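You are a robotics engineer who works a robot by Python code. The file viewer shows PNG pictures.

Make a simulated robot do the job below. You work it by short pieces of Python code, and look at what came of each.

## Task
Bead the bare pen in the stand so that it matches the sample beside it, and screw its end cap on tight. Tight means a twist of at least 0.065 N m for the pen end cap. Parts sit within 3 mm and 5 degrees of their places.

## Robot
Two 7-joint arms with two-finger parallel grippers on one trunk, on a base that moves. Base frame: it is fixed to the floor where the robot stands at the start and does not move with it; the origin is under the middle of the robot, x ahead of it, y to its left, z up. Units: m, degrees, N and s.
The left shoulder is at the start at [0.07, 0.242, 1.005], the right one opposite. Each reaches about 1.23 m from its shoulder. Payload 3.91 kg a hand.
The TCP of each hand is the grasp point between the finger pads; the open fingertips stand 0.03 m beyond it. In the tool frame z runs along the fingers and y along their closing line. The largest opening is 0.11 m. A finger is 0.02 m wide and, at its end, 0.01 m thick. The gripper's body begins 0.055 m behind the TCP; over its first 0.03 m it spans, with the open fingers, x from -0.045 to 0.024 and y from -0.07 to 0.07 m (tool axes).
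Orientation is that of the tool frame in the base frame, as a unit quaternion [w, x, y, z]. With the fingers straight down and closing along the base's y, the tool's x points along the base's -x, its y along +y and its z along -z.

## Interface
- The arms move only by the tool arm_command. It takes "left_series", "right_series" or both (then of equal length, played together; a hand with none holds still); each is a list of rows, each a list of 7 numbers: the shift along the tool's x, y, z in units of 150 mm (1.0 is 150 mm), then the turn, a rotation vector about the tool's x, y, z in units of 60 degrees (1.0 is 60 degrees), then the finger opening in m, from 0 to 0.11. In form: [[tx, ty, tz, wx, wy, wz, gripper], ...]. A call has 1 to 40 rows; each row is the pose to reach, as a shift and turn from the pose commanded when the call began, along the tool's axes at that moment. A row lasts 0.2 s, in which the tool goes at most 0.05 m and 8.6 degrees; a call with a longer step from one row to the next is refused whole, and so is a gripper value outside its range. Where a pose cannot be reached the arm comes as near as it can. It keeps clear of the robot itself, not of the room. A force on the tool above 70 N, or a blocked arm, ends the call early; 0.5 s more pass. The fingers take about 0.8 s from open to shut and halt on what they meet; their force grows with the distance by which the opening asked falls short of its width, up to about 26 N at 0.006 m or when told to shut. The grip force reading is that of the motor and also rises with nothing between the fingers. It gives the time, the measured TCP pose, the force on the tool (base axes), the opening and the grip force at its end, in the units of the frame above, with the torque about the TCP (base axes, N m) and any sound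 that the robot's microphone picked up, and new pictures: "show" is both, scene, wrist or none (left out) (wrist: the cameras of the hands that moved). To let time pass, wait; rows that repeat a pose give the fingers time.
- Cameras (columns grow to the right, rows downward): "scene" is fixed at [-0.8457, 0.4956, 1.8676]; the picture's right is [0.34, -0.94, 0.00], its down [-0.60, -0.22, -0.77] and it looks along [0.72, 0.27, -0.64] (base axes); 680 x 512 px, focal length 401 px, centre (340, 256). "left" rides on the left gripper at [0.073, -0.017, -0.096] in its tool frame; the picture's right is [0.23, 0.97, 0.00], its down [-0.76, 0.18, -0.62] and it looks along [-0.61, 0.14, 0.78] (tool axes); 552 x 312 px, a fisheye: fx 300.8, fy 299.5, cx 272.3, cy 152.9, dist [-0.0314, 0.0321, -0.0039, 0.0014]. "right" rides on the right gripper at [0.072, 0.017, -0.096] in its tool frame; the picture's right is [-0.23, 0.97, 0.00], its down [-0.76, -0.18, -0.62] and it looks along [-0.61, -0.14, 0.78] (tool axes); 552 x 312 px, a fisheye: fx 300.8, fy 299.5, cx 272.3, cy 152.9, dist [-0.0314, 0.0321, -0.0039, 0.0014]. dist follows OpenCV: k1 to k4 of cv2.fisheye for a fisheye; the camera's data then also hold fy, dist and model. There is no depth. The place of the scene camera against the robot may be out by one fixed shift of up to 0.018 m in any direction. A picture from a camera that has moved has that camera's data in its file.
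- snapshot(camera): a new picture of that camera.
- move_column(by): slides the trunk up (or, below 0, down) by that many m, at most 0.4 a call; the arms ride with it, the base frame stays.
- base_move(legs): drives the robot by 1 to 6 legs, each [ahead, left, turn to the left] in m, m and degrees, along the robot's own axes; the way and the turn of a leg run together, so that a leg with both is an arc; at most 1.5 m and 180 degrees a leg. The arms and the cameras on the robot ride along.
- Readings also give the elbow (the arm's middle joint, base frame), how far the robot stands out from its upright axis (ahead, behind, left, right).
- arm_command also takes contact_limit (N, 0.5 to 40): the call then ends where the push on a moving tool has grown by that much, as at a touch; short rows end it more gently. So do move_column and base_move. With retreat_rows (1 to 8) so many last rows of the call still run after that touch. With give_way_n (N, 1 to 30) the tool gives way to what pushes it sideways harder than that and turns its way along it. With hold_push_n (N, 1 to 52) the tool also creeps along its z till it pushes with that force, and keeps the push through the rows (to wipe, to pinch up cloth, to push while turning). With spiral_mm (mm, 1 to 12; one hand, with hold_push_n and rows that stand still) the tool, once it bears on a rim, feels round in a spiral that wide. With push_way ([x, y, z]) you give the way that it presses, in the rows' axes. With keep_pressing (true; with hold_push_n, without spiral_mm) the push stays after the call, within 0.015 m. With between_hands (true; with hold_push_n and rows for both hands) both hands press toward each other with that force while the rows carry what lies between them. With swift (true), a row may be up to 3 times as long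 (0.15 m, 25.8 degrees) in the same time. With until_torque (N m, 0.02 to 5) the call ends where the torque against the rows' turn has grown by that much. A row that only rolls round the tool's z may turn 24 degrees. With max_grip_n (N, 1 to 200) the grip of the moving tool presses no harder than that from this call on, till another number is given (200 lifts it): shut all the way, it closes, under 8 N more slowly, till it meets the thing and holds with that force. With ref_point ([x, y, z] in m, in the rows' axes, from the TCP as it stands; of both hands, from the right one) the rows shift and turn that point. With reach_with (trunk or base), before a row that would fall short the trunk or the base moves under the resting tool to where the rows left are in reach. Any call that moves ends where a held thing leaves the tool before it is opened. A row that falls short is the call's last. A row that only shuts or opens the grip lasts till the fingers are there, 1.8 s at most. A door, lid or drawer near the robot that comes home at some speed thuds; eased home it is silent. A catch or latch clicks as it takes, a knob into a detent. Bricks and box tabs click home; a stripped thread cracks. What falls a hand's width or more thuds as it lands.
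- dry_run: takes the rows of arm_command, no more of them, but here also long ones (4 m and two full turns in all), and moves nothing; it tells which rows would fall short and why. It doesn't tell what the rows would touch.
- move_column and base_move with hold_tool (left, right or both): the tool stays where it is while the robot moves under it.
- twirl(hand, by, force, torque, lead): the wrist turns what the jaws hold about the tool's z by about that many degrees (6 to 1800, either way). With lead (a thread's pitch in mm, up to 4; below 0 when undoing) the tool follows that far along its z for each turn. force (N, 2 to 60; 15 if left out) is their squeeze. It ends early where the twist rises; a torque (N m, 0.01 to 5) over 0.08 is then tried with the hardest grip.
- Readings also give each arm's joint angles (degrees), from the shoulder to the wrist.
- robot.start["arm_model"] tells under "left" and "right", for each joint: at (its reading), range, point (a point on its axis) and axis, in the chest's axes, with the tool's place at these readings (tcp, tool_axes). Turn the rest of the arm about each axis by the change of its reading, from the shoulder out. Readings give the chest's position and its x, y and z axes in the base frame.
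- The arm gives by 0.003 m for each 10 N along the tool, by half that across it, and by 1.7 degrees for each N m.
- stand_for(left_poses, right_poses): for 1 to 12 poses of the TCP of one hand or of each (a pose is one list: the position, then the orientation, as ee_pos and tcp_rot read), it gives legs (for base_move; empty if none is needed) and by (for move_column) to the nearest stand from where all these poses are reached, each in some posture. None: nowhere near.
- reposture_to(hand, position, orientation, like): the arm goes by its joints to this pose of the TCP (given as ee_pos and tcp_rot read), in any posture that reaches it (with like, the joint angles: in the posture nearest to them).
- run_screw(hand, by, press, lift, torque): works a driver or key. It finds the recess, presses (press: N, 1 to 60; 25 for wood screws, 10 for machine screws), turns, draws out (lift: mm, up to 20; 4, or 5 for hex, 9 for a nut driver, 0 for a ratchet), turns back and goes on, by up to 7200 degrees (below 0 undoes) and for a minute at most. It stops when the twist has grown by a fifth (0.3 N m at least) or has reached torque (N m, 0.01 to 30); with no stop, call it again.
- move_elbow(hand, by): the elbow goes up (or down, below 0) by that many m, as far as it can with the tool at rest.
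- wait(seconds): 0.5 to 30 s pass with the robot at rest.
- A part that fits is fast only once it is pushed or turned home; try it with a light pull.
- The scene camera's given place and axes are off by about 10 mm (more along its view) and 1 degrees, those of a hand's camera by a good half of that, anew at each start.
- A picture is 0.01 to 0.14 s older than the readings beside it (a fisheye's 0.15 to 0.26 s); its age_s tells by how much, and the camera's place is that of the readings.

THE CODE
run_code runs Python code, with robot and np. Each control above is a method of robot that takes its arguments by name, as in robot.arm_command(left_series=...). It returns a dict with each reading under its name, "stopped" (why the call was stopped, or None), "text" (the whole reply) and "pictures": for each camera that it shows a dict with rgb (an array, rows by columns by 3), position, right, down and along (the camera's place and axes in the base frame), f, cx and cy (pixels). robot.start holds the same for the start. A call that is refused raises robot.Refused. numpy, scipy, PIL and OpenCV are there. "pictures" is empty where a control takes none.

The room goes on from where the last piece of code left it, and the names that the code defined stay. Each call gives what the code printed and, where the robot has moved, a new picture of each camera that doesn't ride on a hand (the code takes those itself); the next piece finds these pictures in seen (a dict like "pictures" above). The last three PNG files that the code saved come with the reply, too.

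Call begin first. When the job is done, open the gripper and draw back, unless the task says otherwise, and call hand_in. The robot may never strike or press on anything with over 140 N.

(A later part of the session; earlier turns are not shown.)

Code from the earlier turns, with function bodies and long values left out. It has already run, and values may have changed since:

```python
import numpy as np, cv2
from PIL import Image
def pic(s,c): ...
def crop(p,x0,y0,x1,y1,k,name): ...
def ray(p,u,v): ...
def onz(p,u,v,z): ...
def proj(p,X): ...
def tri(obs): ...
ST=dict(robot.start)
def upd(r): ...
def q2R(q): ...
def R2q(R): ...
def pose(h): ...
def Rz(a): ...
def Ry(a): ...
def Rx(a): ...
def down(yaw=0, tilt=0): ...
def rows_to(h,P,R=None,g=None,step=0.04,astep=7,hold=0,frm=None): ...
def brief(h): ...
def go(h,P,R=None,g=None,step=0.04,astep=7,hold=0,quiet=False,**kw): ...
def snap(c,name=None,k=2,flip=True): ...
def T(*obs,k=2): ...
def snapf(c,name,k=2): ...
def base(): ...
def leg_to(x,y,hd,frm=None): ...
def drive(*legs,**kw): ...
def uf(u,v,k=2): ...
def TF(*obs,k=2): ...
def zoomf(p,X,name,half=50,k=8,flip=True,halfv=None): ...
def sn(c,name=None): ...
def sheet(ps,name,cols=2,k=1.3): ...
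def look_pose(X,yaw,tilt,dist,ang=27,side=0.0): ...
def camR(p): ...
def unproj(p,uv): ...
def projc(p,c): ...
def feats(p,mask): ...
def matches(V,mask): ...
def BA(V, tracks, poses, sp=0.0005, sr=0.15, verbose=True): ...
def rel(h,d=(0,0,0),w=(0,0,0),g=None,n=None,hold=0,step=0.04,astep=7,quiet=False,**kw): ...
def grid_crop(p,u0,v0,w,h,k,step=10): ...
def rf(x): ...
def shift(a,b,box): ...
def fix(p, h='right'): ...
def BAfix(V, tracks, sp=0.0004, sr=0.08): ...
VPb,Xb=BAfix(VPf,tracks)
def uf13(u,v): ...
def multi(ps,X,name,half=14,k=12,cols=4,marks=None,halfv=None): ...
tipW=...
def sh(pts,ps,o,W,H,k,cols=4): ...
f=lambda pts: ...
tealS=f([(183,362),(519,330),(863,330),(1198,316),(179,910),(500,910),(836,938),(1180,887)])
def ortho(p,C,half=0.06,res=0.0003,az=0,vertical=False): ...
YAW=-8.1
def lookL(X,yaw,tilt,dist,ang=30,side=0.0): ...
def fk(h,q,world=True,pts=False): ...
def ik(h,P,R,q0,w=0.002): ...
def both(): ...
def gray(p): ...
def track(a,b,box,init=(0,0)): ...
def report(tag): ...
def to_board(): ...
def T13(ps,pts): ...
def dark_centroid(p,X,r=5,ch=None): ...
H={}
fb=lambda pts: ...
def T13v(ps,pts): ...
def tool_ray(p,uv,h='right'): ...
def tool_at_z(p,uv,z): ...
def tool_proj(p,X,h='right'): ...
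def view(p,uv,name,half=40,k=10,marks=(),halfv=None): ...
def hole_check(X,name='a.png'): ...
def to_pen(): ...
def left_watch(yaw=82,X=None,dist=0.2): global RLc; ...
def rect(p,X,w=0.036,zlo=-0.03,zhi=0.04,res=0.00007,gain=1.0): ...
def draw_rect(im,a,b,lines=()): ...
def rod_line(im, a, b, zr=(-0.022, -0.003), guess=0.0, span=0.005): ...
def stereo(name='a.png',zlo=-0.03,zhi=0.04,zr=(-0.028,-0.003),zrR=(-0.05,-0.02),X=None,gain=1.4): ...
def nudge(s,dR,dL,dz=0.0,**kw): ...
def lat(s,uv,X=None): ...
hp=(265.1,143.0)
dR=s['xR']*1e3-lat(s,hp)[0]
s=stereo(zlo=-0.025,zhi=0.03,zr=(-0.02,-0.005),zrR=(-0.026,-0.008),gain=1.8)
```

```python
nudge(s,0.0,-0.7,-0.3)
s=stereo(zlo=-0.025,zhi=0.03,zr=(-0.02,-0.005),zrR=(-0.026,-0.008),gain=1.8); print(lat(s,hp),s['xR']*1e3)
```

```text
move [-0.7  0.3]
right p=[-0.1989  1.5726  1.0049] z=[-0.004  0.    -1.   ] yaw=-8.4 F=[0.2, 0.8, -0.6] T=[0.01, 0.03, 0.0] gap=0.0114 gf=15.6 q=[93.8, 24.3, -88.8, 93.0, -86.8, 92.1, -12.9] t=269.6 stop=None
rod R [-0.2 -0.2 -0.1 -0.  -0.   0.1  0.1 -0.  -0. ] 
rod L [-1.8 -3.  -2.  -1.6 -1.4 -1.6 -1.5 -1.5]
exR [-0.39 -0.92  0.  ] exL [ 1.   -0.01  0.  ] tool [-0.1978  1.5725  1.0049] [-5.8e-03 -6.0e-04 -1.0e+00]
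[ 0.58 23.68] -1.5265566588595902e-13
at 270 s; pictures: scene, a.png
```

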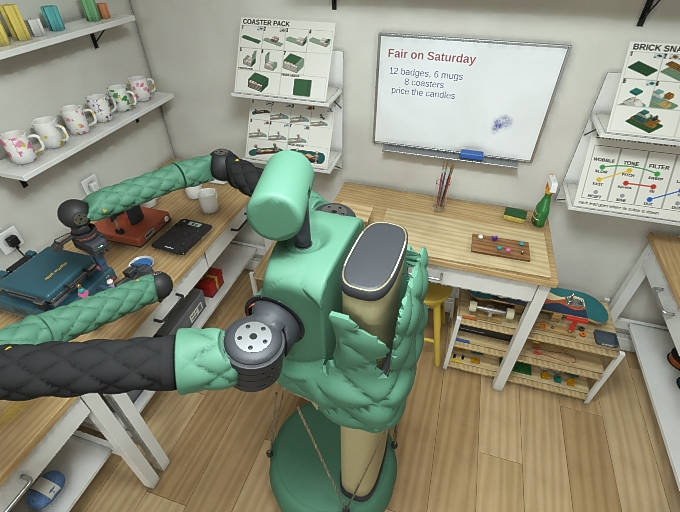

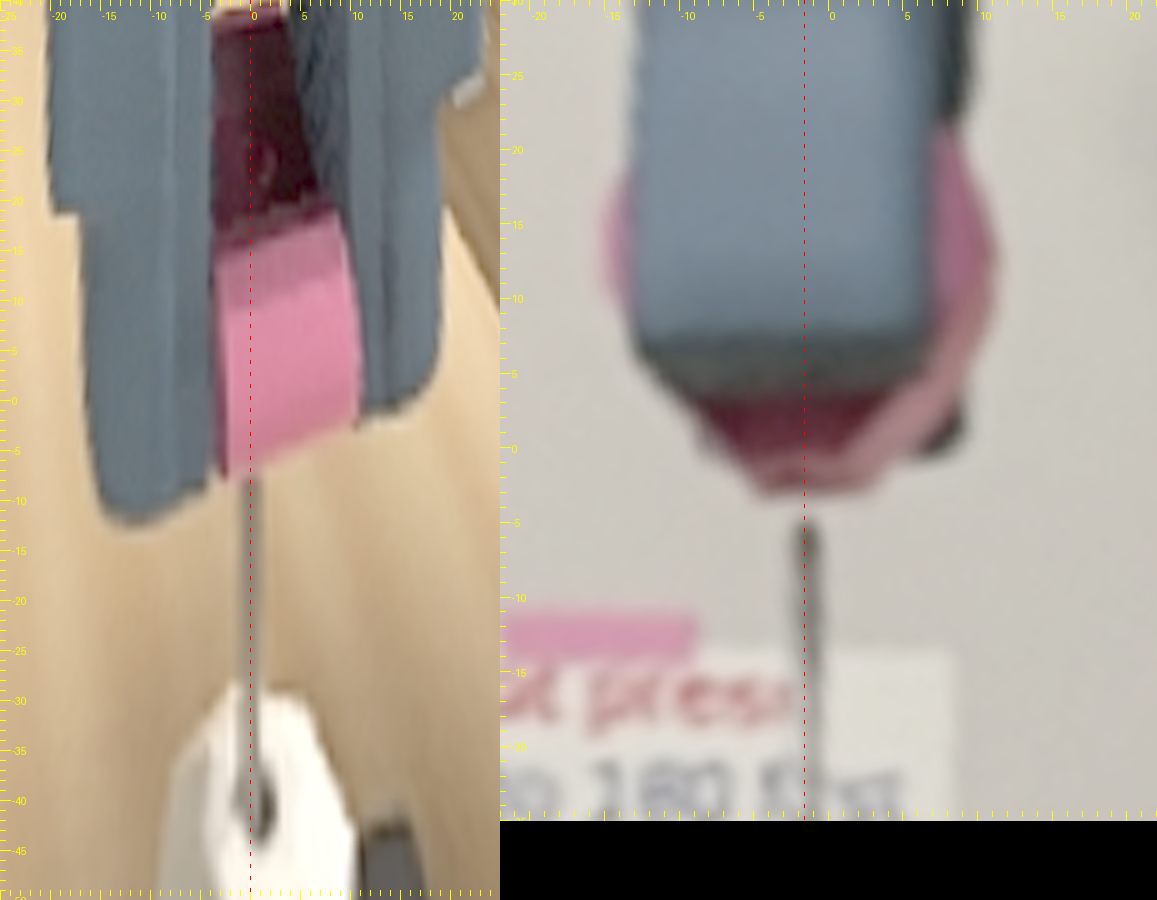

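```python
nudge(s,-0.4,0.2,-0.8)
r=rel('right',(0,0,0.008),n=12,contact_limit=2.2)
s=stereo(zlo=-0.025,zhi=0.03,zr=(-0.024,-0.015),zrR=(-0.028,-0.018),gain=1.8); print(lat(s,hp),s['xR']*1e3); print(brief('right'))
```

```text
move [0.2  0.35]
right p=[-0.1979  1.5732  1.0047] z=[-0.004  0.    -1.   ] yaw=-8.4 F=[0.7, 0.1, 0.6] T=[-0.02, 0.02, -0.01] gap=0.0114 gf=15.8 q=[93.7, 24.3, -88.8, 92.9, -86.8, 92.0, -13.1] t=270.8 stop=None
right p=[-0.1986  1.574   0.9971] z=[-0.004  0.    -1.   ] yaw=-8.4 F=[-0.1, 0.2, -1.0] T=[0.03, 0.03, 0.0] gap=0.0114 gf=15.8 q=[94.3, 24.4, -90.2, 92.9, -86.4, 90.9, -13.1] t=273.6 stop=None
rod R [ 0.5  0.4  0.3  0.2  0.2 -2.3] 
rod L [-0.3 -3.2 -1.5 -1.6 -1.8]
exR [-0.4  -0.92  0.  ] exL [ 1.   -0.01  0.  ] tool [-0.1979  1.5735  0.9959] [-0.0056 -0.0017 -1.    ]
[-0.29 14.  ] 0.24999999999984585
right p=[-0.1987  1.5738  0.9971] z=[-0.004  0.    -1.   ] yaw=-8.4 F=[-0.4, -0.1, 0.5] T=[-0.01, -0.01, 0.0] gap=0.0114 gf=16.2 q=[94.3, 24.4, -90.2, 93.0, -86.4, 90.9, -13.1] t=274.1 stop=None
at 274 s; pictures: scene, a.png
```

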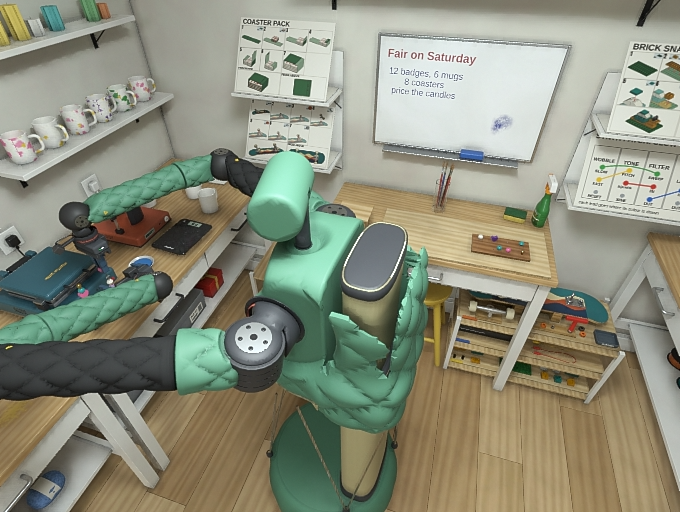

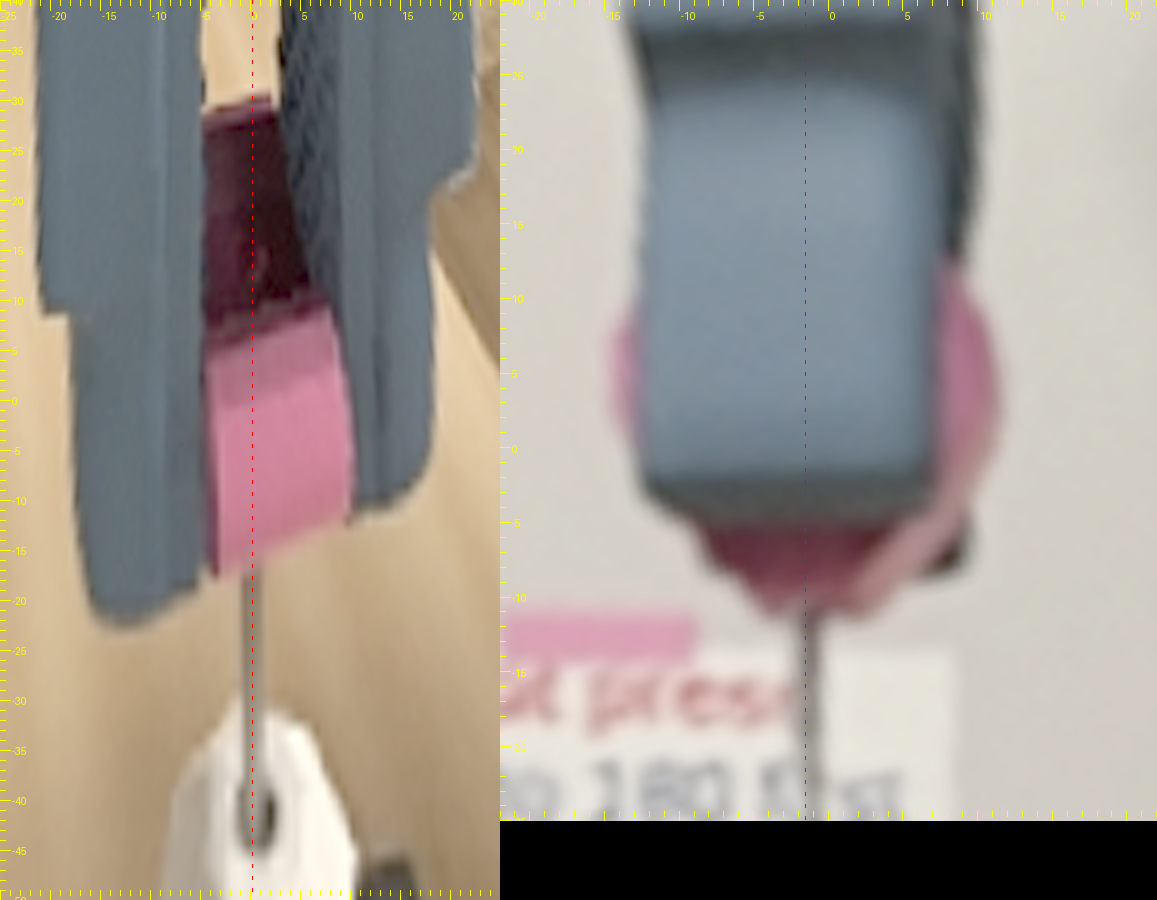

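```python
nudge(s,0.35,0,-18,contact_limit=2.5)
s=stereo(zlo=-0.05,zhi=0.005,zr=(-0.04,-0.03),zrR=(-0.045,-0.035),gain=1.8); print(lat(s,hp),s['xR']*1e3); print(brief('right'))
if ST['stopped'] is None and max(map(abs,ST['right_ft_force']))<1.5:
    nudge(s,0,0,-17,contact_limit=2.5)
    s=stereo('b.png',zlo=-0.065,zhi=-0.01,zr=(-0.04,-0.03),zrR=(-0.012,-0.002),gain=1.8); print(lat(s,hp),s['xR']*1e3); print(brief('right'))
```

```text
move [-0.   -0.38]
right p=[-0.1986  1.5727  0.9773] z=[-0.004 -0.002 -1.   ] yaw=-8.4 F=[-0.4, -0.7, -0.7] T=[0.04, 0.01, 0.03] gap=0.0114 gf=15.8 q=[93.3, 24.4, -90.7, 93.1, -87.3, 90.0, -13.0] t=276.3 stop=None
rod R [ 2.6  3.  -0.6 -0.5  3. ] 
rod L [-1.6 -1.8 -1.6 -1.7 -1.6 -1.8]
exR [-0.4  -0.92  0.  ] exL [ 1.   -0.01  0.  ] tool [-0.1972  1.5733  0.9782] [-4.9e-03  6.0e-04 -1.0e+00]
[-0.42 -2.75] 2.599999999999832
right p=[-0.1986  1.5727  0.9775] z=[-0.004  0.    -1.   ] yaw=-8.4 F=[0.1, 0.1, 0.1] T=[0.0, -0.02, 0.01] gap=0.0114 gf=16.4 q=[93.3, 24.4, -90.7, 93.1, -87.3, 90.0, -13.0] t=276.8 stop=None
move [ 0. -0.]
right p=[-0.1983  1.5724  0.9601] z=[-0.004  0.    -1.   ] yaw=-8.4 F=[0.7, -0.3, -1.1] T=[-0.02, 0.03, 0.04] gap=0.0114 gf=16.5 q=[92.3, 24.4, -91.3, 93.3, -88.3, 89.1, -12.9] t=278.9 stop=None
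rod R [ 0.2  0.2  0.2 -2.3 -2.3] 
rod L [4.4 5.4 5.9 5.9 5.9 5.9]
exR [-0.39 -0.92  0.  ] exL [ 1.   -0.01  0.  ] tool [-0.1977  1.5726  0.959 ] [-4.9e-03 -8.0e-04 -1.0e+00]
[  0.45 -22.17] 0.19999999999984613
right p=[-0.1992  1.5728  0.9588] z=[-0.004  0.    -1.   ] yaw=-8.4 F=[0.0, -0.1, -0.1] T=[0.02, -0.02, 0.0] gap=0.0114 gf=16.1 q=[92.3, 24.4, -91.3, 93.3, -88.3, 89.0, -12.9] t=279.4 stop=None
at 279 s; pictures: scene, a.png, b.png
```

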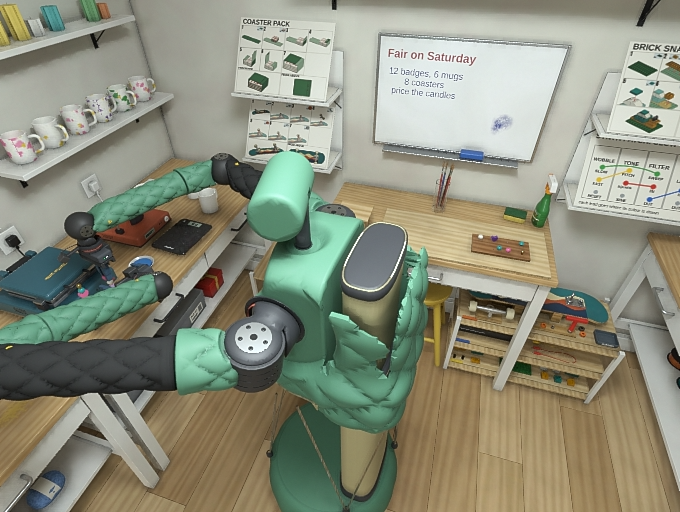

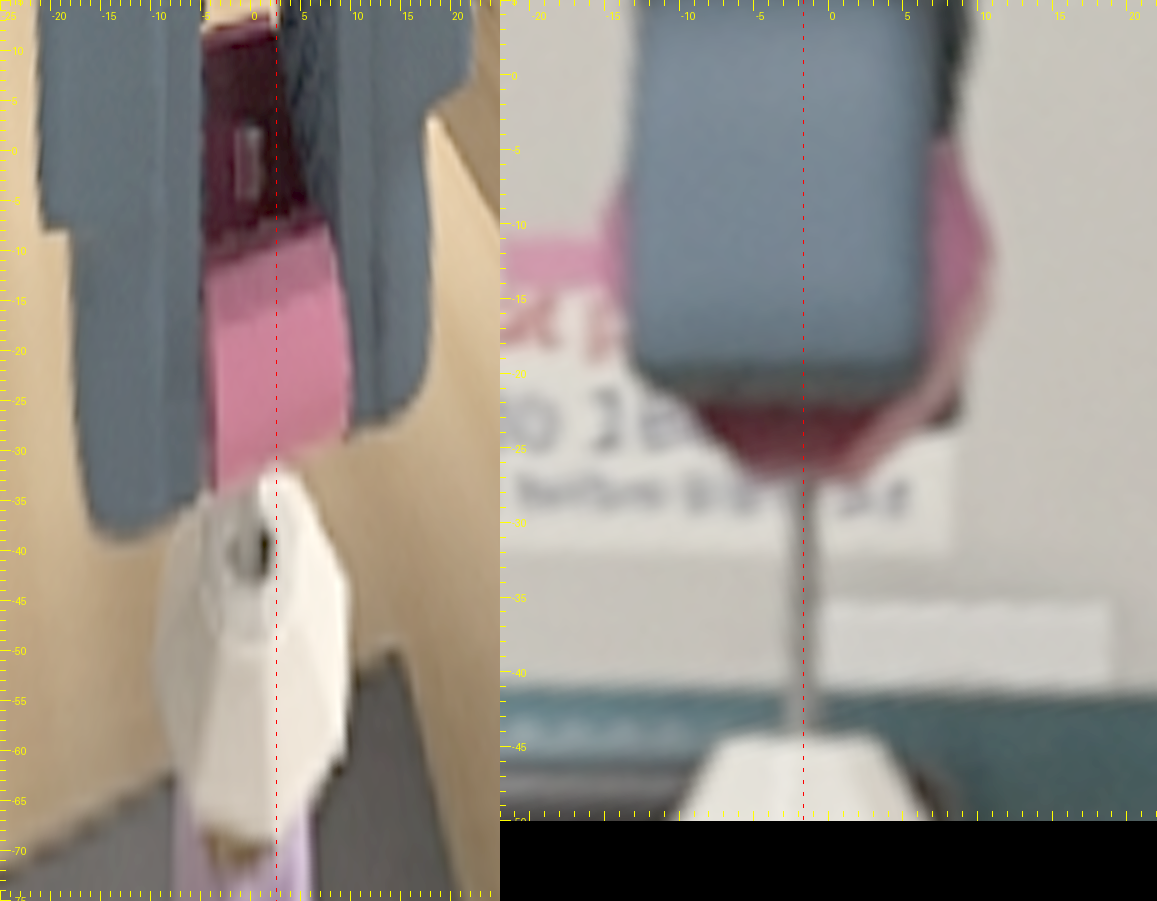

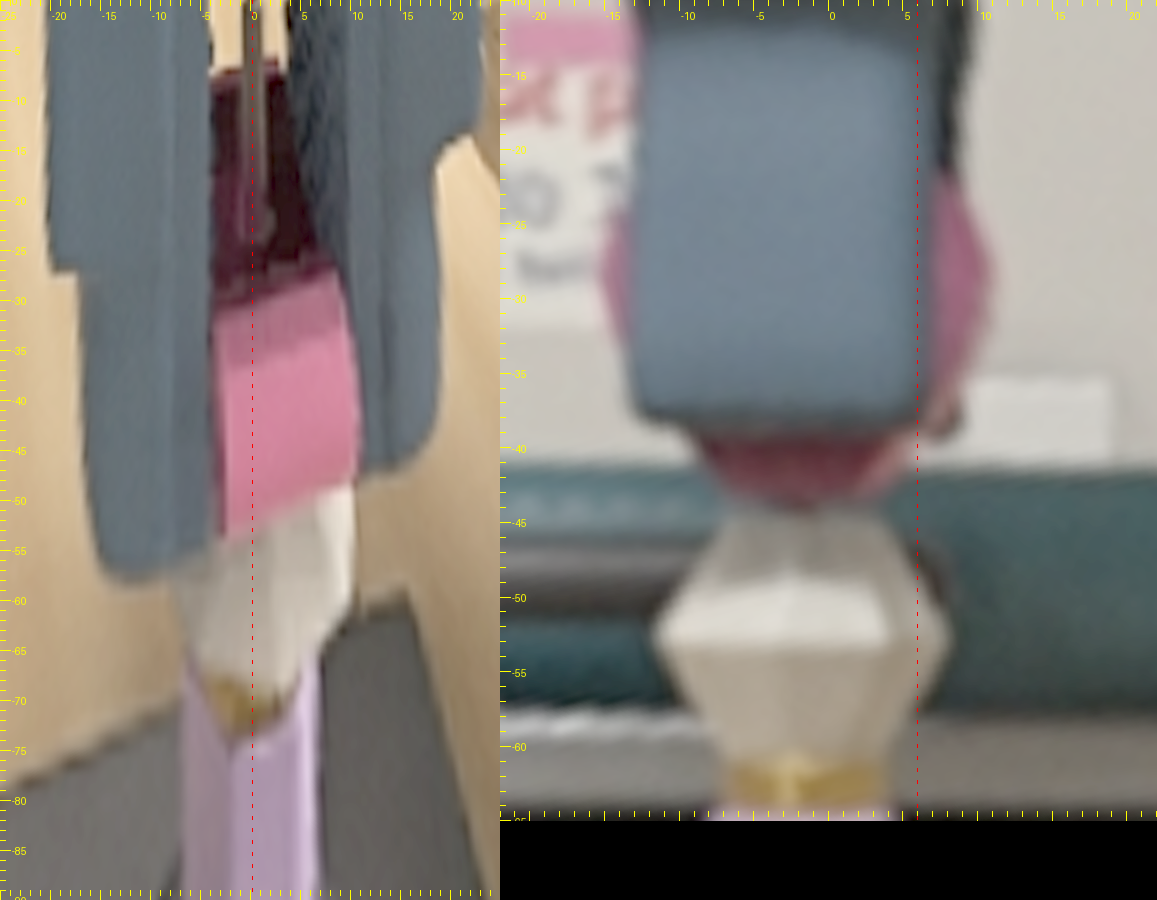

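```python
rel('right',(0,0,0.0009),n=3,contact_limit=2.5)
rel('right',g=0.0,hold=2,max_grip_n=4)
rel('right',g=0.016,hold=1)
rel('right',g=0.032,hold=1)
rel('right',(0,0,-0.06),step=0.015,contact_limit=4)
r_,l_=both(); rf_=fix(r_)
Image.fromarray(l_['rgb'][::-1,::-1]).resize((1104,624),Image.BICUBIC).save('a.png')
Image.fromarray(ortho(rf_,[tipW[0],tipW[1],0.945],0.025,0.00007,az=YAW)).save('b.png')
```

```text
right p=[-0.1986  1.5733  0.9596] z=[-0.004  0.    -1.   ] yaw=-8.4 F=[0.6, 0.8, 0.7] T=[0.03, 0.01, -0.01] gap=0.0114 gf=15.7 q=[92.2, 24.5, -91.3, 93.2, -88.3, 89.0, -13.0] t=280.3 stop=None
right p=[-0.1988  1.5735  0.96  ] z=[-0.002 -0.002 -1.   ] yaw=-8.4 F=[1.3, -0.1, 0.2] T=[0.0, -0.02, 0.01] gap=0.0119 gf=6.0 q=[92.3, 24.4, -91.3, 93.1, -88.3, 89.1, -13.0] t=280.9 stop=None
right p=[-0.199   1.573   0.9599] z=[-0.002 -0.006 -1.   ] yaw=-8.3 F=[-0.4, -0.4, 0.8] T=[-0.01, 0.04, 0.02] gap=0.0171 gf=0.0 q=[92.3, 24.4, -91.3, 93.1, -88.2, 89.2, -13.0] t=281.9 stop=None
right p=[-0.1982  1.5742  0.9588] z=[-0.    -0.006 -1.   ] yaw=-8.3 F=[-0.5, -0.3, -0.7] T=[-0.01, 0.01, 0.01] gap=0.0317 gf=0.1 q=[92.2, 24.3, -91.3, 93.0, -88.2, 89.2, -13.1] t=282.9 stop=None
right p=[-0.1987  1.5741  1.0204] z=[-0.    -0.006 -1.   ] yaw=-8.3 F=[-0.3, 0.1, 0.5] T=[-0.02, -0.02, -0.02] gap=0.0317 gf=0.0 q=[95.3, 24.1, -89.0, 92.4, -85.2, 92.7, -13.4] t=285.7 stop=None
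at 286 s; pictures: scene, a.png, b.png
```

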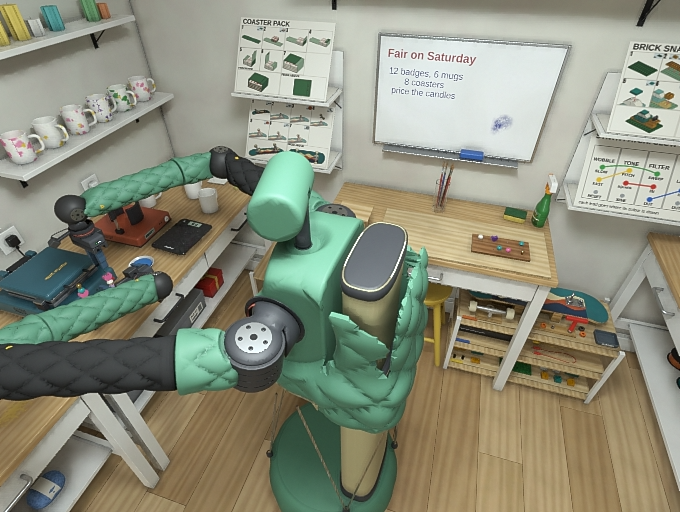

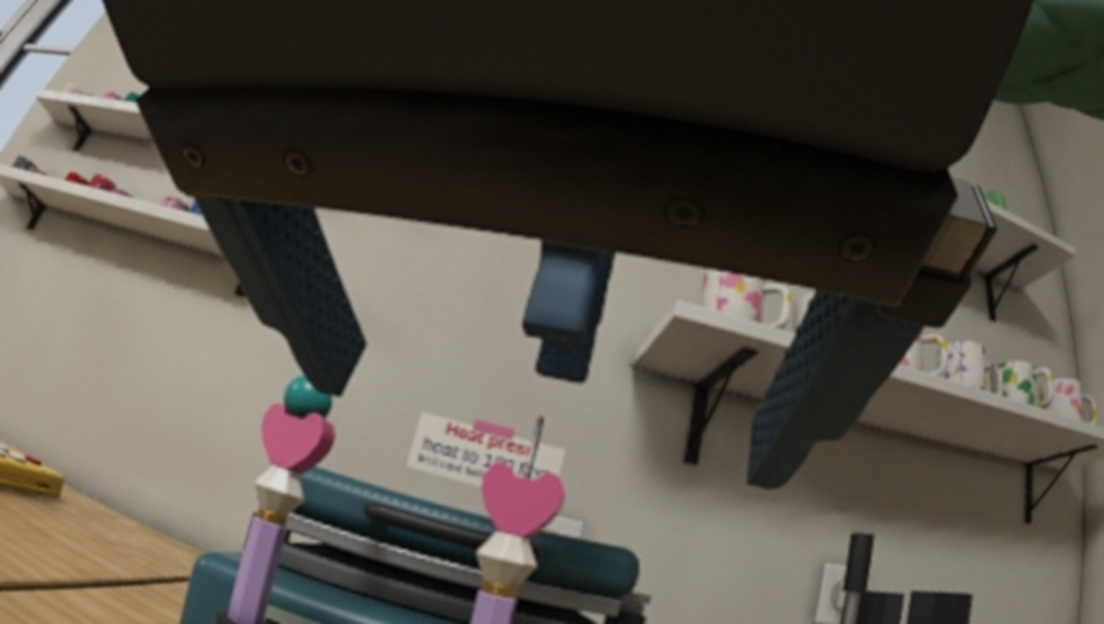

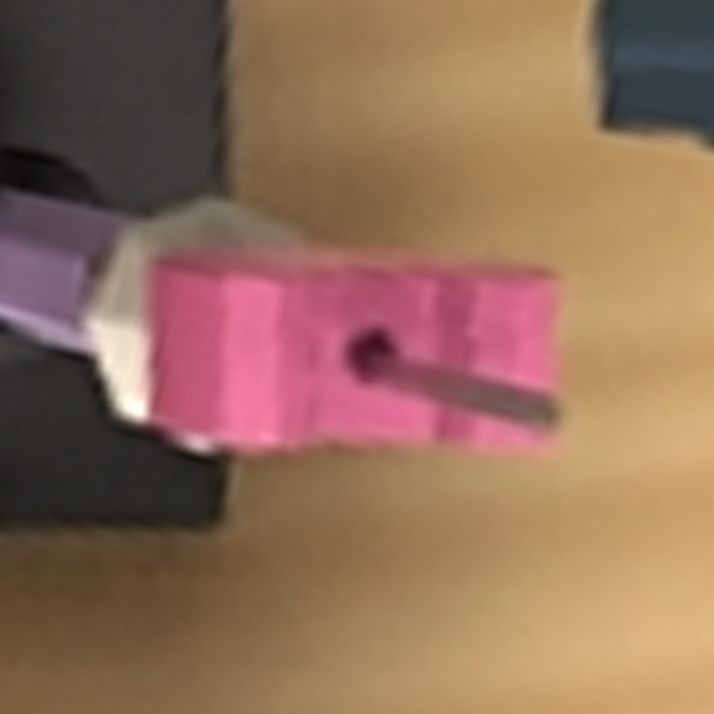

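```python
to_board()
YT=-85.0
go('right',[0.574,0.319,0.95],down(YT),g=0.034)
go('right',[H['teal'][0],H['teal'][1],0.885],down(YT),step=0.015)
p,t=hole_check(H['teal'])
```

```text
left p=[-0.2036  1.4626  1.024 ] z=[ 0.131  0.958 -0.254] yaw=82.2 F=[0.1, 0.2, 0.0] T=[0.0, -0.02, 0.01] gap=0.1099 gf=0.0 q=[105.1, 34.5, -114.0, 134.0, 11.6, -84.9, 108.7] t=287.8 stop=None
left p=[-0.5473  1.4494  1.1703] z=[ 0.135  0.956 -0.26 ] yaw=82.1 F=[0.6, -0.1, -0.2] T=[-0.01, 0.04, 0.01] gap=0.1099 gf=0.1 q=[126.7, 82.1, -117.0, 136.9, 32.4, -48.8, 72.6] t=290.3 stop=None
right p=[-0.201   1.5722  1.1312] z=[-0.002 -0.004 -1.   ] yaw=-8.3 F=[-0.4, 0.0, -0.1] T=[0.0, 0.0, 0.03] gap=0.0317 gf=0.0 q=[100.8, 23.2, -85.0, 89.4, -80.0, 98.9, -14.3] t=291.4 stop=None
right p=[-0.0268  1.4009  1.1507] z=[ 0.003  0.    -1.   ] yaw=90.2 F=[0.9, -0.6, 0.3] T=[0.01, -0.02, 0.0] gap=0.0317 gf=0.1 q=[100.6, 46.4, -78.7, 118.5, -74.4, 102.9, -105.6] t=294.9 stop=None
base [-0.1753  0.4767 90.5   ] None [0.72, 0.27, 0.862, 0.692] 297.3
base [-0.1774  0.4829  1.5   ] None [0.72, 0.27, 0.862, 0.693] 301.4
base [-0.081   0.4776  0.1   ] None [0.721, 0.27, 0.862, 0.693] 303.4
right p=[0.5744 0.3174 0.9488] z=[ 0.002 -0.004 -1.   ] yaw=-84.9 F=[-0.8, 0.9, -0.9] T=[0.0, -0.03, 0.0] gap=0.0341 gf=0.1 q=[90.2, 49.1, -90.5, 120.9, -90.6, 89.6, -23.2] t=307.1 stop=None
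right p=[0.5728 0.3196 0.8869] z=[-0.004  0.001 -1.   ] yaw=-85.4 F=[0.6, -1.0, 0.2] T=[0.01, -0.02, 0.03] gap=0.0341 gf=0.0 q=[85.7, 48.8, -92.4, 120.4, -95.5, 86.3, -22.7] t=308.7 stop=None
pred [270.1 106.1] seen [269.1 107.3  24.6] in tool [-0.9   1.   49.69] tool z axis [-0.0036  0.002  -1.    ]
at 309 s; pictures: scene, a.png
```

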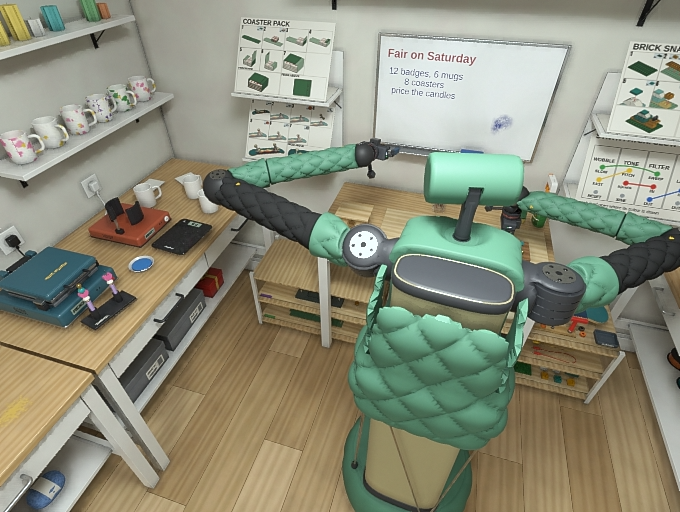

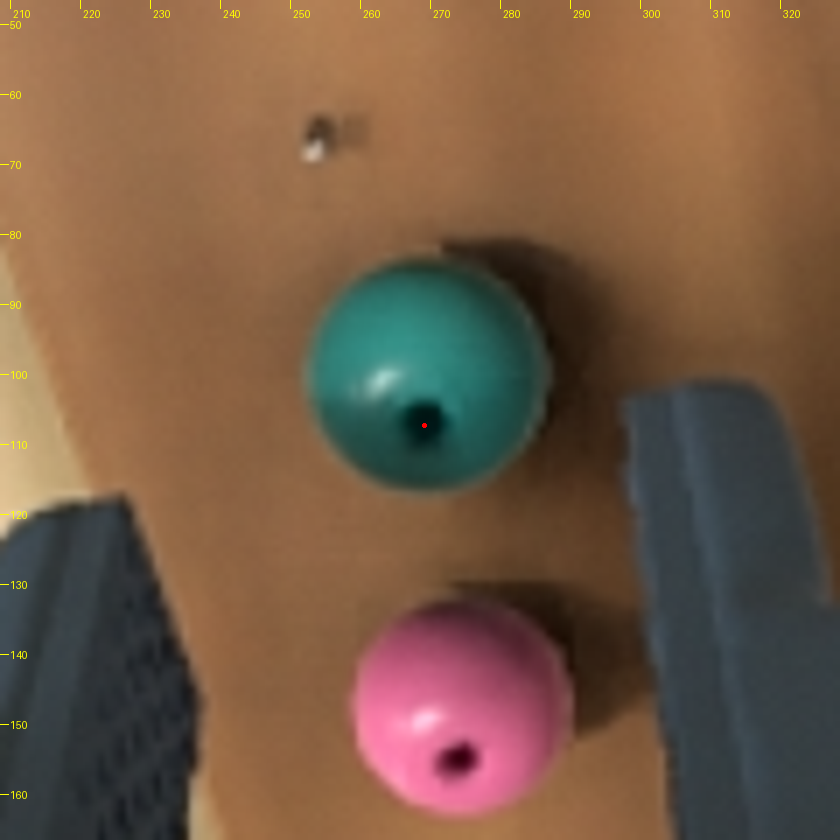

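```python
rel('right',(-0.0007,0.0008,0.0315),step=0.005,contact_limit=4)
p,t=hole_check(H['teal'])
print('sample ball dia', 163/6/300.8*np.linalg.norm(tealS-VPb[0]['position']), 'board ball',34.5/300.8*np.hypot(0.0828,0.0946+0.058))
```

```text
right p=[0.5717 0.3178 0.8555] z=[-0.004  0.001 -1.   ] yaw=-85.4 F=[-0.3, 0.0, 1.1] T=[-0.01, -0.02, -0.01] gap=0.0341 gf=0.0 q=[84.6, 48.6, -94.4, 119.8, -97.5, 84.2, -22.8] t=311.0 stop=None
pred [268.5 138.9] seen [267.  140.   27.4] in tool [ 0.47  0.52 17.25] tool z axis [-0.002   0.0031 -1.    ]
sample ball dia 0.019168377539604153 board ball 0.019912767287398287
at 312 s; pictures: scene, a.png
```

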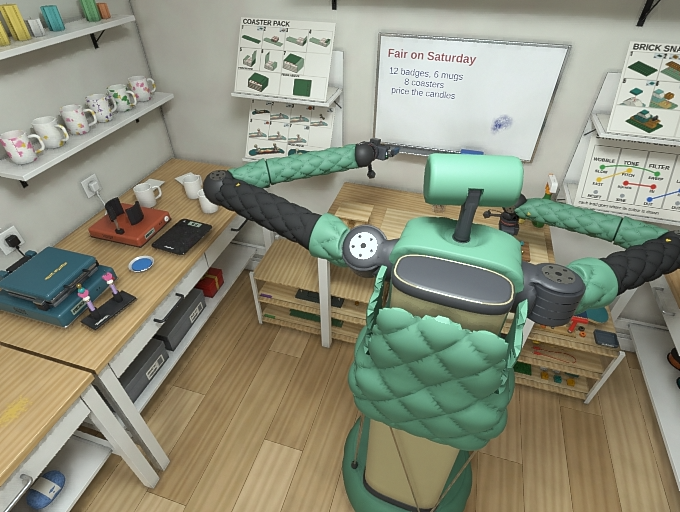

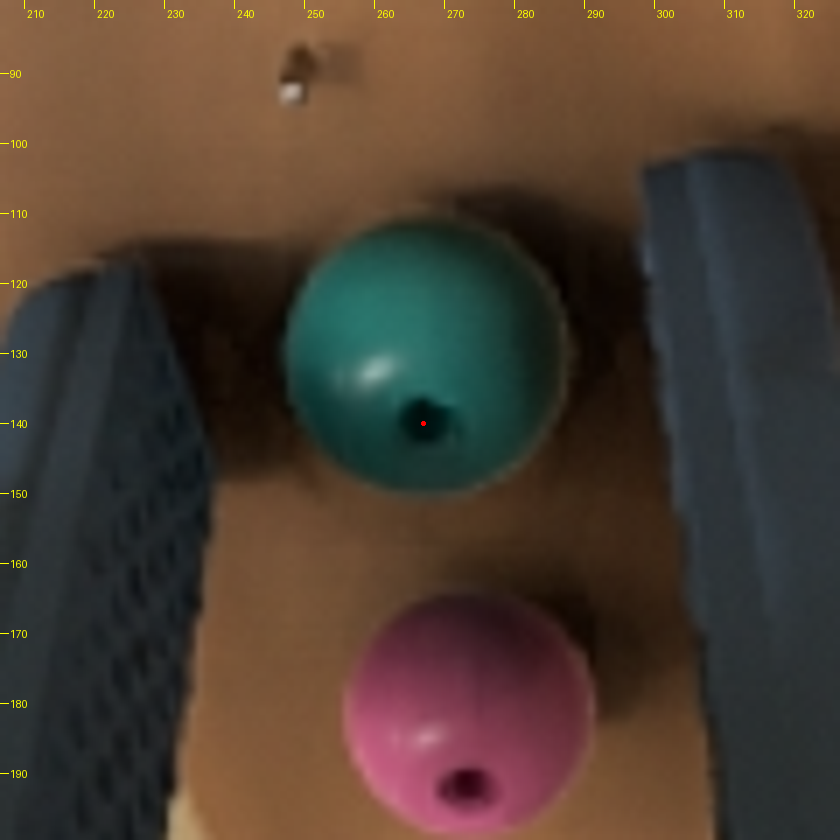

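```python
rel('right',g=0.025,hold=1)
for i in range(5):
    p,t=hole_check(H['teal'],None)
    if abs(t[1])<0.00025: break
    rel('right',(0,0.6*t[1],0),quiet=True)
preT=p
rel('right',g=0.0,hold=3,max_grip_n=5)
rel('right',g=0.0,hold=3,max_grip_n=18)
p,t=hole_check(H['teal'],None)
rel('right',(0,0,-0.02),step=0.005)
rel('right',(0,0,-0.08),step=0.03)
p2_=sn('right')
S=Image.new('RGB',(1500,600))
for i,q in enumerate([preT,p,p2_]):
    q=dict(q); q['rgb']=(255*(q['rgb']/255.)**0.6).astype(np.uint8); S.paste(view(q,(266,132),None,half=25,halfv=30,k=10),(500*i,0))
S.save('a.png')
```

```text
right p=[0.5718 0.3182 0.8554] z=[-0.     0.003 -1.   ] yaw=-85.4 F=[-0.2, -0.3, 0.8] T=[-0.01, -0.03, 0.02] gap=0.0245 gf=0.1 q=[84.5, 48.6, -94.4, 119.9, -97.8, 84.2, -22.7] t=313.3 stop=None
pred [268.4 138.7] seen [267.5 141.8  37.5] in tool [-0.45  0.52 17.  ] tool z axis [ 0.001   0.0025 -1.    ]
pred [267.5 138.2] seen [266.4 141.1  28. ] in tool [ 0.27  0.2  16.76] tool z axis [ 0.001   0.0025 -1.    ]
right p=[0.5734 0.3181 0.8548] z=[-0.001 -0.001 -1.   ] yaw=-85.4 F=[0.3, -0.2, -0.5] T=[-0.02, -0.03, -0.04] gap=0.0194 gf=4.3 q=[84.6, 48.5, -94.4, 119.7, -97.7, 84.4, -22.8] t=316.5 stop=None
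right p=[0.5731 0.3176 0.8547] z=[-0.004  0.004 -1.   ] yaw=-85.4 F=[0.5, -0.1, 0.4] T=[0.0, 0.0, 0.0] gap=0.0191 gf=14.1 q=[84.4, 48.7, -94.3, 119.6, -97.4, 84.2, -23.0] t=317.4 stop=None
pred [265.9 138.4] seen [265.4 142.   40.7] in tool [ 1.000e-02 -3.400e-01  1.652e+01] tool z axis [-0.0054  0.0056 -1.    ]
right p=[0.5715 0.3191 0.8743] z=[-0.006  0.003 -1.   ] yaw=-85.2 F=[-0.5, -0.4, 0.5] T=[-0.02, 0.0, 0.01] gap=0.0191 gf=14.1 q=[85.5, 48.8, -93.2, 120.0, -95.8, 85.5, -23.0] t=319.1 stop=None
right p=[0.5727 0.3202 0.9544] z=[-0.006  0.005 -1.   ] yaw=-85.2 F=[1.0, -0.4, -0.1] T=[0.05, 0.01, 0.02] gap=0.0191 gf=13.9 q=[90.1, 49.0, -89.7, 120.7, -89.7, 89.9, -22.8] t=320.1 stop=None
at 321 s; pictures: scene, a.png
```

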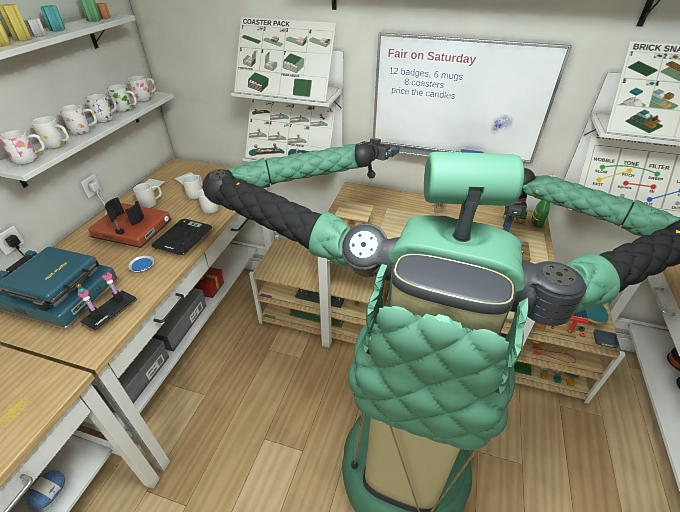

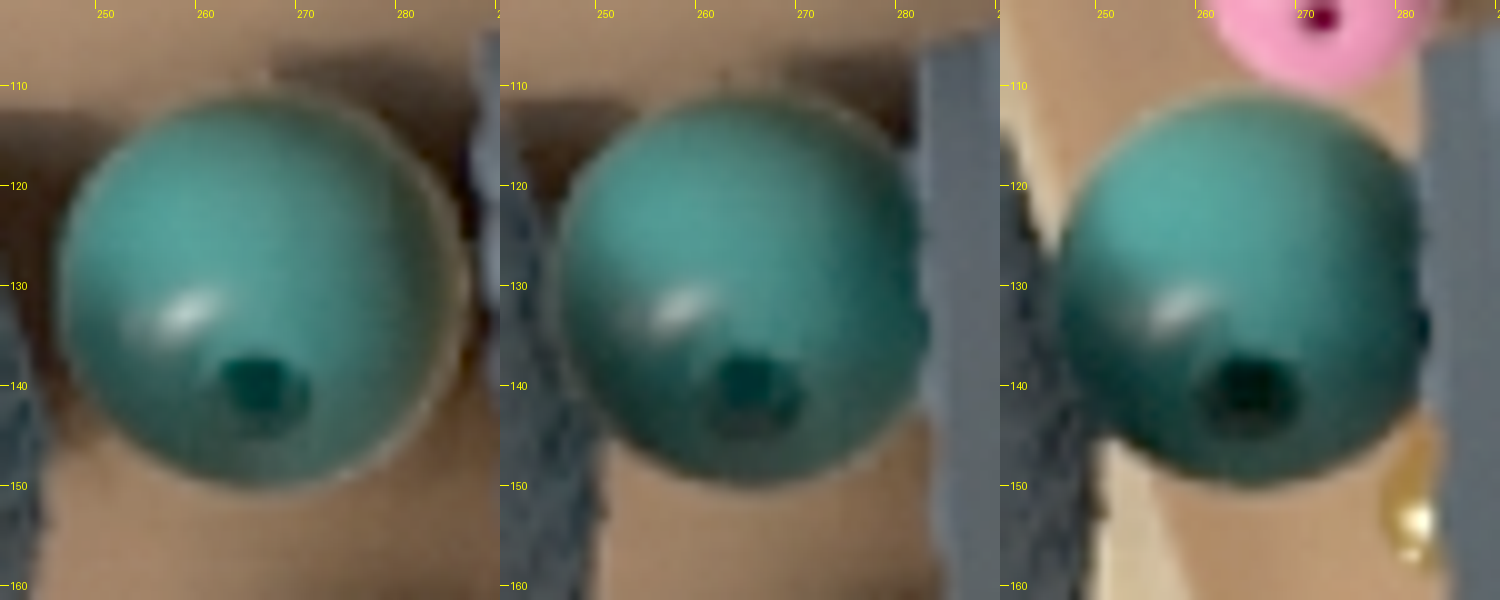

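```python
go('right',[0.55,0.32,1.15],down(-70))
to_pen()
go('right',[tipW[0],tipW[1],1.10],down(YAW))
left_watch(82)
go('right',[tipW[0],tipW[1],1.03],down(YAW),step=0.02)
go('right',[tipW[0],tipW[1],1.008],down(YAW),step=0.005,contact_limit=3)
hp=(265.5,141.0)
s=stereo(zlo=-0.025,zhi=0.03,zr=(-0.02,-0.005),zrR=(-0.018,-0.006),gain=1.8); print(lat(s,hp),lat(s,(265.9,130.5)),s['xR']*1e3)
```

```text
right p=[0.5479 0.3198 1.1512] z=[ 0.003 -0.002 -1.   ] yaw=-70.2 F=[0.7, -0.4, -0.1] T=[0.02, 0.04, 0.0] gap=0.0191 gf=14.0 q=[102.5, 48.1, -80.8, 119.7, -74.0, 101.4, -36.0] t=322.1 stop=None
base [-0.1727  0.4799  0.    ] None [0.722, 0.27, 0.862, 0.703] 323.9
base [-0.1806  0.4775 90.4   ] None [0.721, 0.27, 0.862, 0.704] 328.2
base [-0.1779  0.7662 90.1   ] None [0.719, 0.27, 0.863, 0.703] 331.3
right p=[-0.1958  1.5735  1.0989] z=[ 0.  0. -1.] yaw=-8.4 F=[0.2, -0.1, -0.1] T=[0.04, 0.02, 0.01] gap=0.0191 gf=14.3 q=[99.2, 24.0, -86.6, 90.7, -82.0, 96.8, -14.2] t=333.3 stop=None
left p=[-0.2076  1.4566  1.021 ] z=[ 0.131  0.957 -0.258] yaw=82.3 F=[0.4, -0.2, -0.7] T=[-0.05, -0.03, 0.0] gap=0.1099 gf=0.0 q=[103.0, 35.3, -112.9, 134.4, 10.6, -85.2, 107.8] t=336.4 stop=None
left p=[-0.2063  1.4918  0.9621] z=[ 0.139  0.956 -0.26 ] yaw=81.8 F=[-0.6, 0.9, -0.1] T=[-0.02, 0.01, -0.01] gap=0.1099 gf=0.1 q=[98.5, 34.4, -115.9, 128.9, 4.3, -81.3, 109.5] t=337.4 stop=None
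right p=[-0.2008  1.5738  1.0301] z=[-0.002 -0.002 -1.   ] yaw=-7.8 F=[0.0, 0.4, 0.3] T=[0.0, 0.01, 0.04] gap=0.0191 gf=13.7 q=[95.7, 24.2, -89.0, 92.2, -84.9, 92.8, -13.9] t=338.7 stop=None
right p=[-0.1991  1.5735  1.0068] z=[ 0.006 -0.002 -1.   ] yaw=-8.1 F=[0.1, -0.2, 0.5] T=[-0.02, 0.04, 0.03] gap=0.0191 gf=14.7 q=[94.5, 24.3, -89.9, 92.7, -86.3, 91.9, -13.3] t=340.1 stop=None
rod R [-0.1  2.4  2.4  2.   1.9 -0.2] 
rod L [-1.7 -1.2 -3.  -1.5 -1.6 -1.5 -1.3 -1.4]
exR [-0.39 -0.92  0.  ] exL [ 1.   -0.03  0.  ] tool [-0.1985  1.5733  1.0065] [ 0.0039 -0.0026 -1.    ]
[-2.000e-02  2.268e+01] [-0.07 14.14] 1.9499999999998356
at 341 s; pictures: scene, a.png
```

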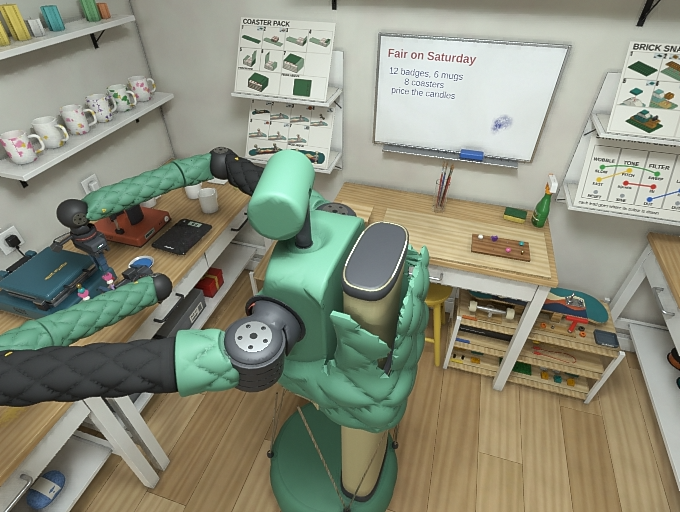

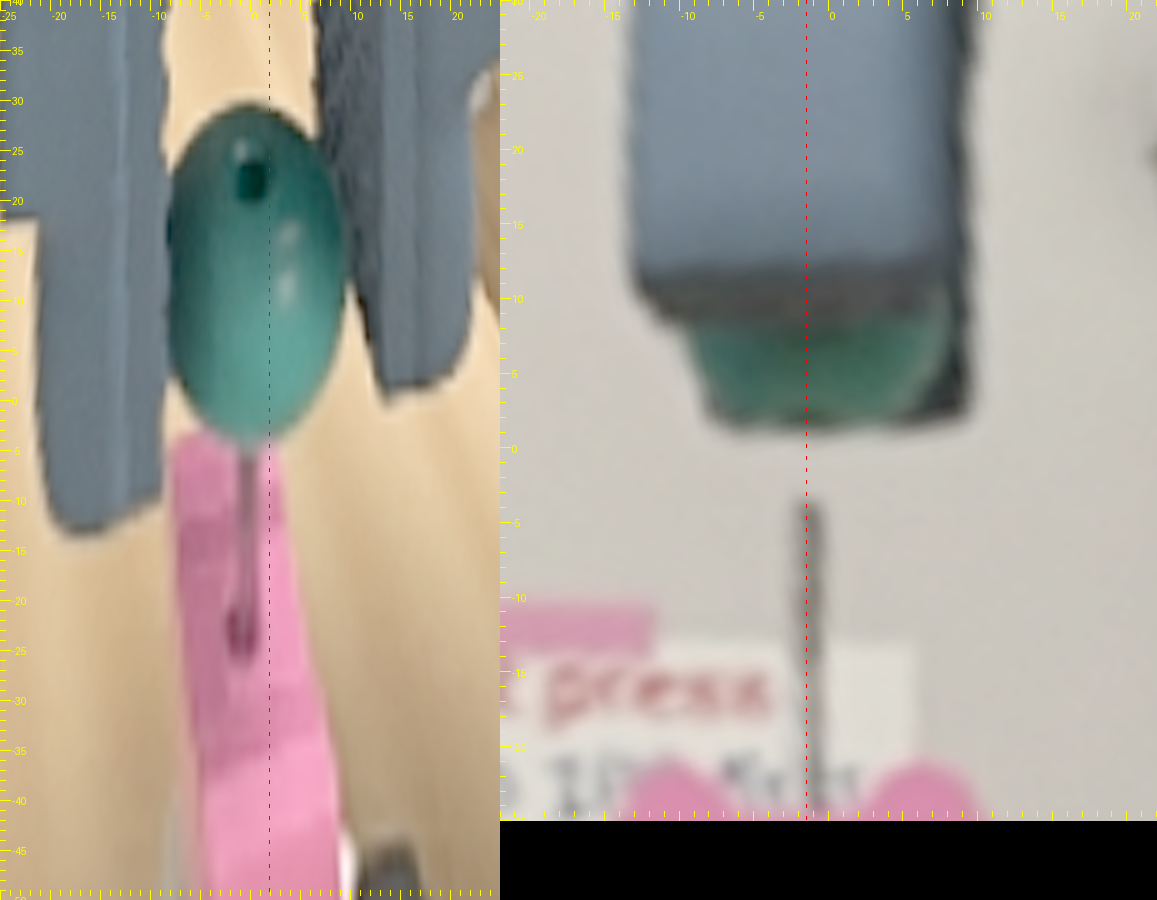

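```python
nudge(s,-0.25,-0.45,-2.5)
s=stereo(zlo=-0.025,zhi=0.03,zr=(-0.02,-0.005),zrR=(-0.018,-0.009),gain=1.8); print(lat(s,hp),lat(s,(265.9,130.5)),s['xR']*1e3)
```

```text
move [-0.44  0.45]
right p=[-0.199   1.5721  1.0043] z=[ 0.004 -0.002 -1.   ] yaw=-8.1 F=[-1.4, 0.5, 0.0] T=[0.02, 0.01, 0.04] gap=0.0191 gf=13.9 q=[94.4, 24.2, -89.9, 92.6, -86.4, 91.8, -13.3] t=341.2 stop=None
rod R [-0.1  2.8  2.9  2.9  2.7] 
rod L [-1.6 -1.2 -3.  -1.4 -1.4 -1.4 -1.2 -1.5]
exR [-0.38 -0.92  0.  ] exL [ 1.   -0.03  0.  ] tool [-0.1981  1.5728  1.0046] [ 0.0048 -0.0015 -1.    ]
[ 0.23 21.55] [ 0.16 13.07] 2.79999999999983
at 342 s; pictures: scene, a.png
```

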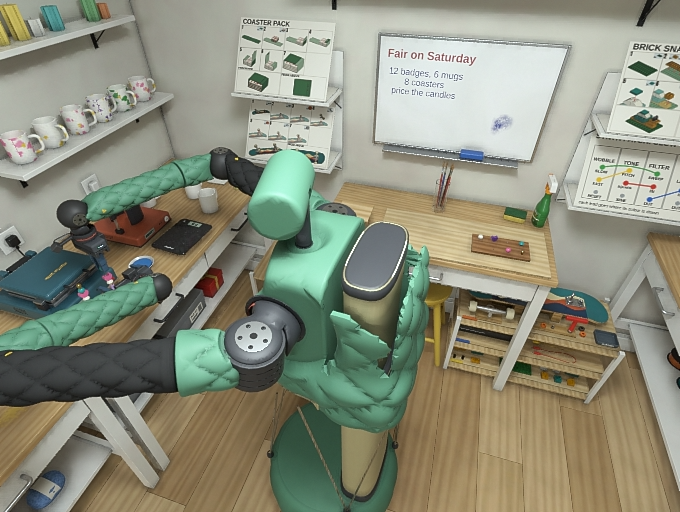

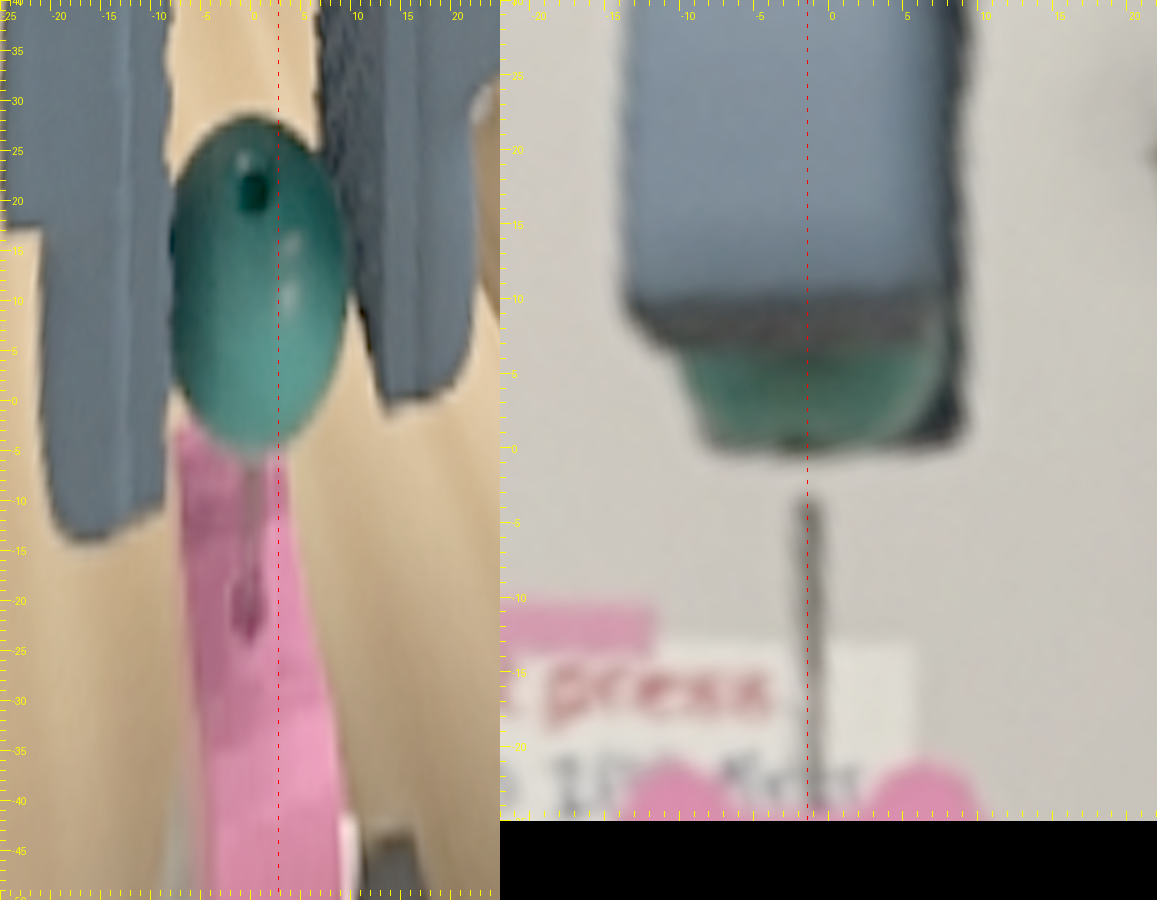

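```python
r=rel('right',(0,0,0.009),n=12,contact_limit=2.2)
s=stereo(zlo=-0.03,zhi=0.02,zr=(-0.02,-0.012),zrR=(-0.02,-0.015),gain=1.8); print(lat(s,hp)); print(brief('right'))
```

```text
right p=[-0.1989  1.5728  0.9954] z=[ 0.004 -0.002 -1.   ] yaw=-8.1 F=[0.1, 1.0, -0.7] T=[0.0, 0.01, -0.01] gap=0.0191 gf=14.2 q=[93.9, 24.3, -90.2, 92.7, -86.9, 91.3, -13.3] t=344.5 stop=None
rod R [-0.  3.  3.] 
rod L [-1.5 -1.2 -3.  -1.2]
exR [-0.39 -0.92  0.  ] exL [ 1.   -0.03  0.  ] tool [-0.1974  1.5729  0.9952] [ 0.0044 -0.0022 -1.    ]
[-0.07 12.93]
right p=[-0.1988  1.5729  0.9954] z=[ 0.004 -0.002 -1.   ] yaw=-8.1 F=[0.5, 0.2, 0.5] T=[-0.01, 0.02, 0.03] gap=0.0191 gf=14.1 q=[93.9, 24.3, -90.2, 92.7, -86.9, 91.3, -13.3] t=345.0 stop=None
at 345 s; pictures: scene, a.png
```

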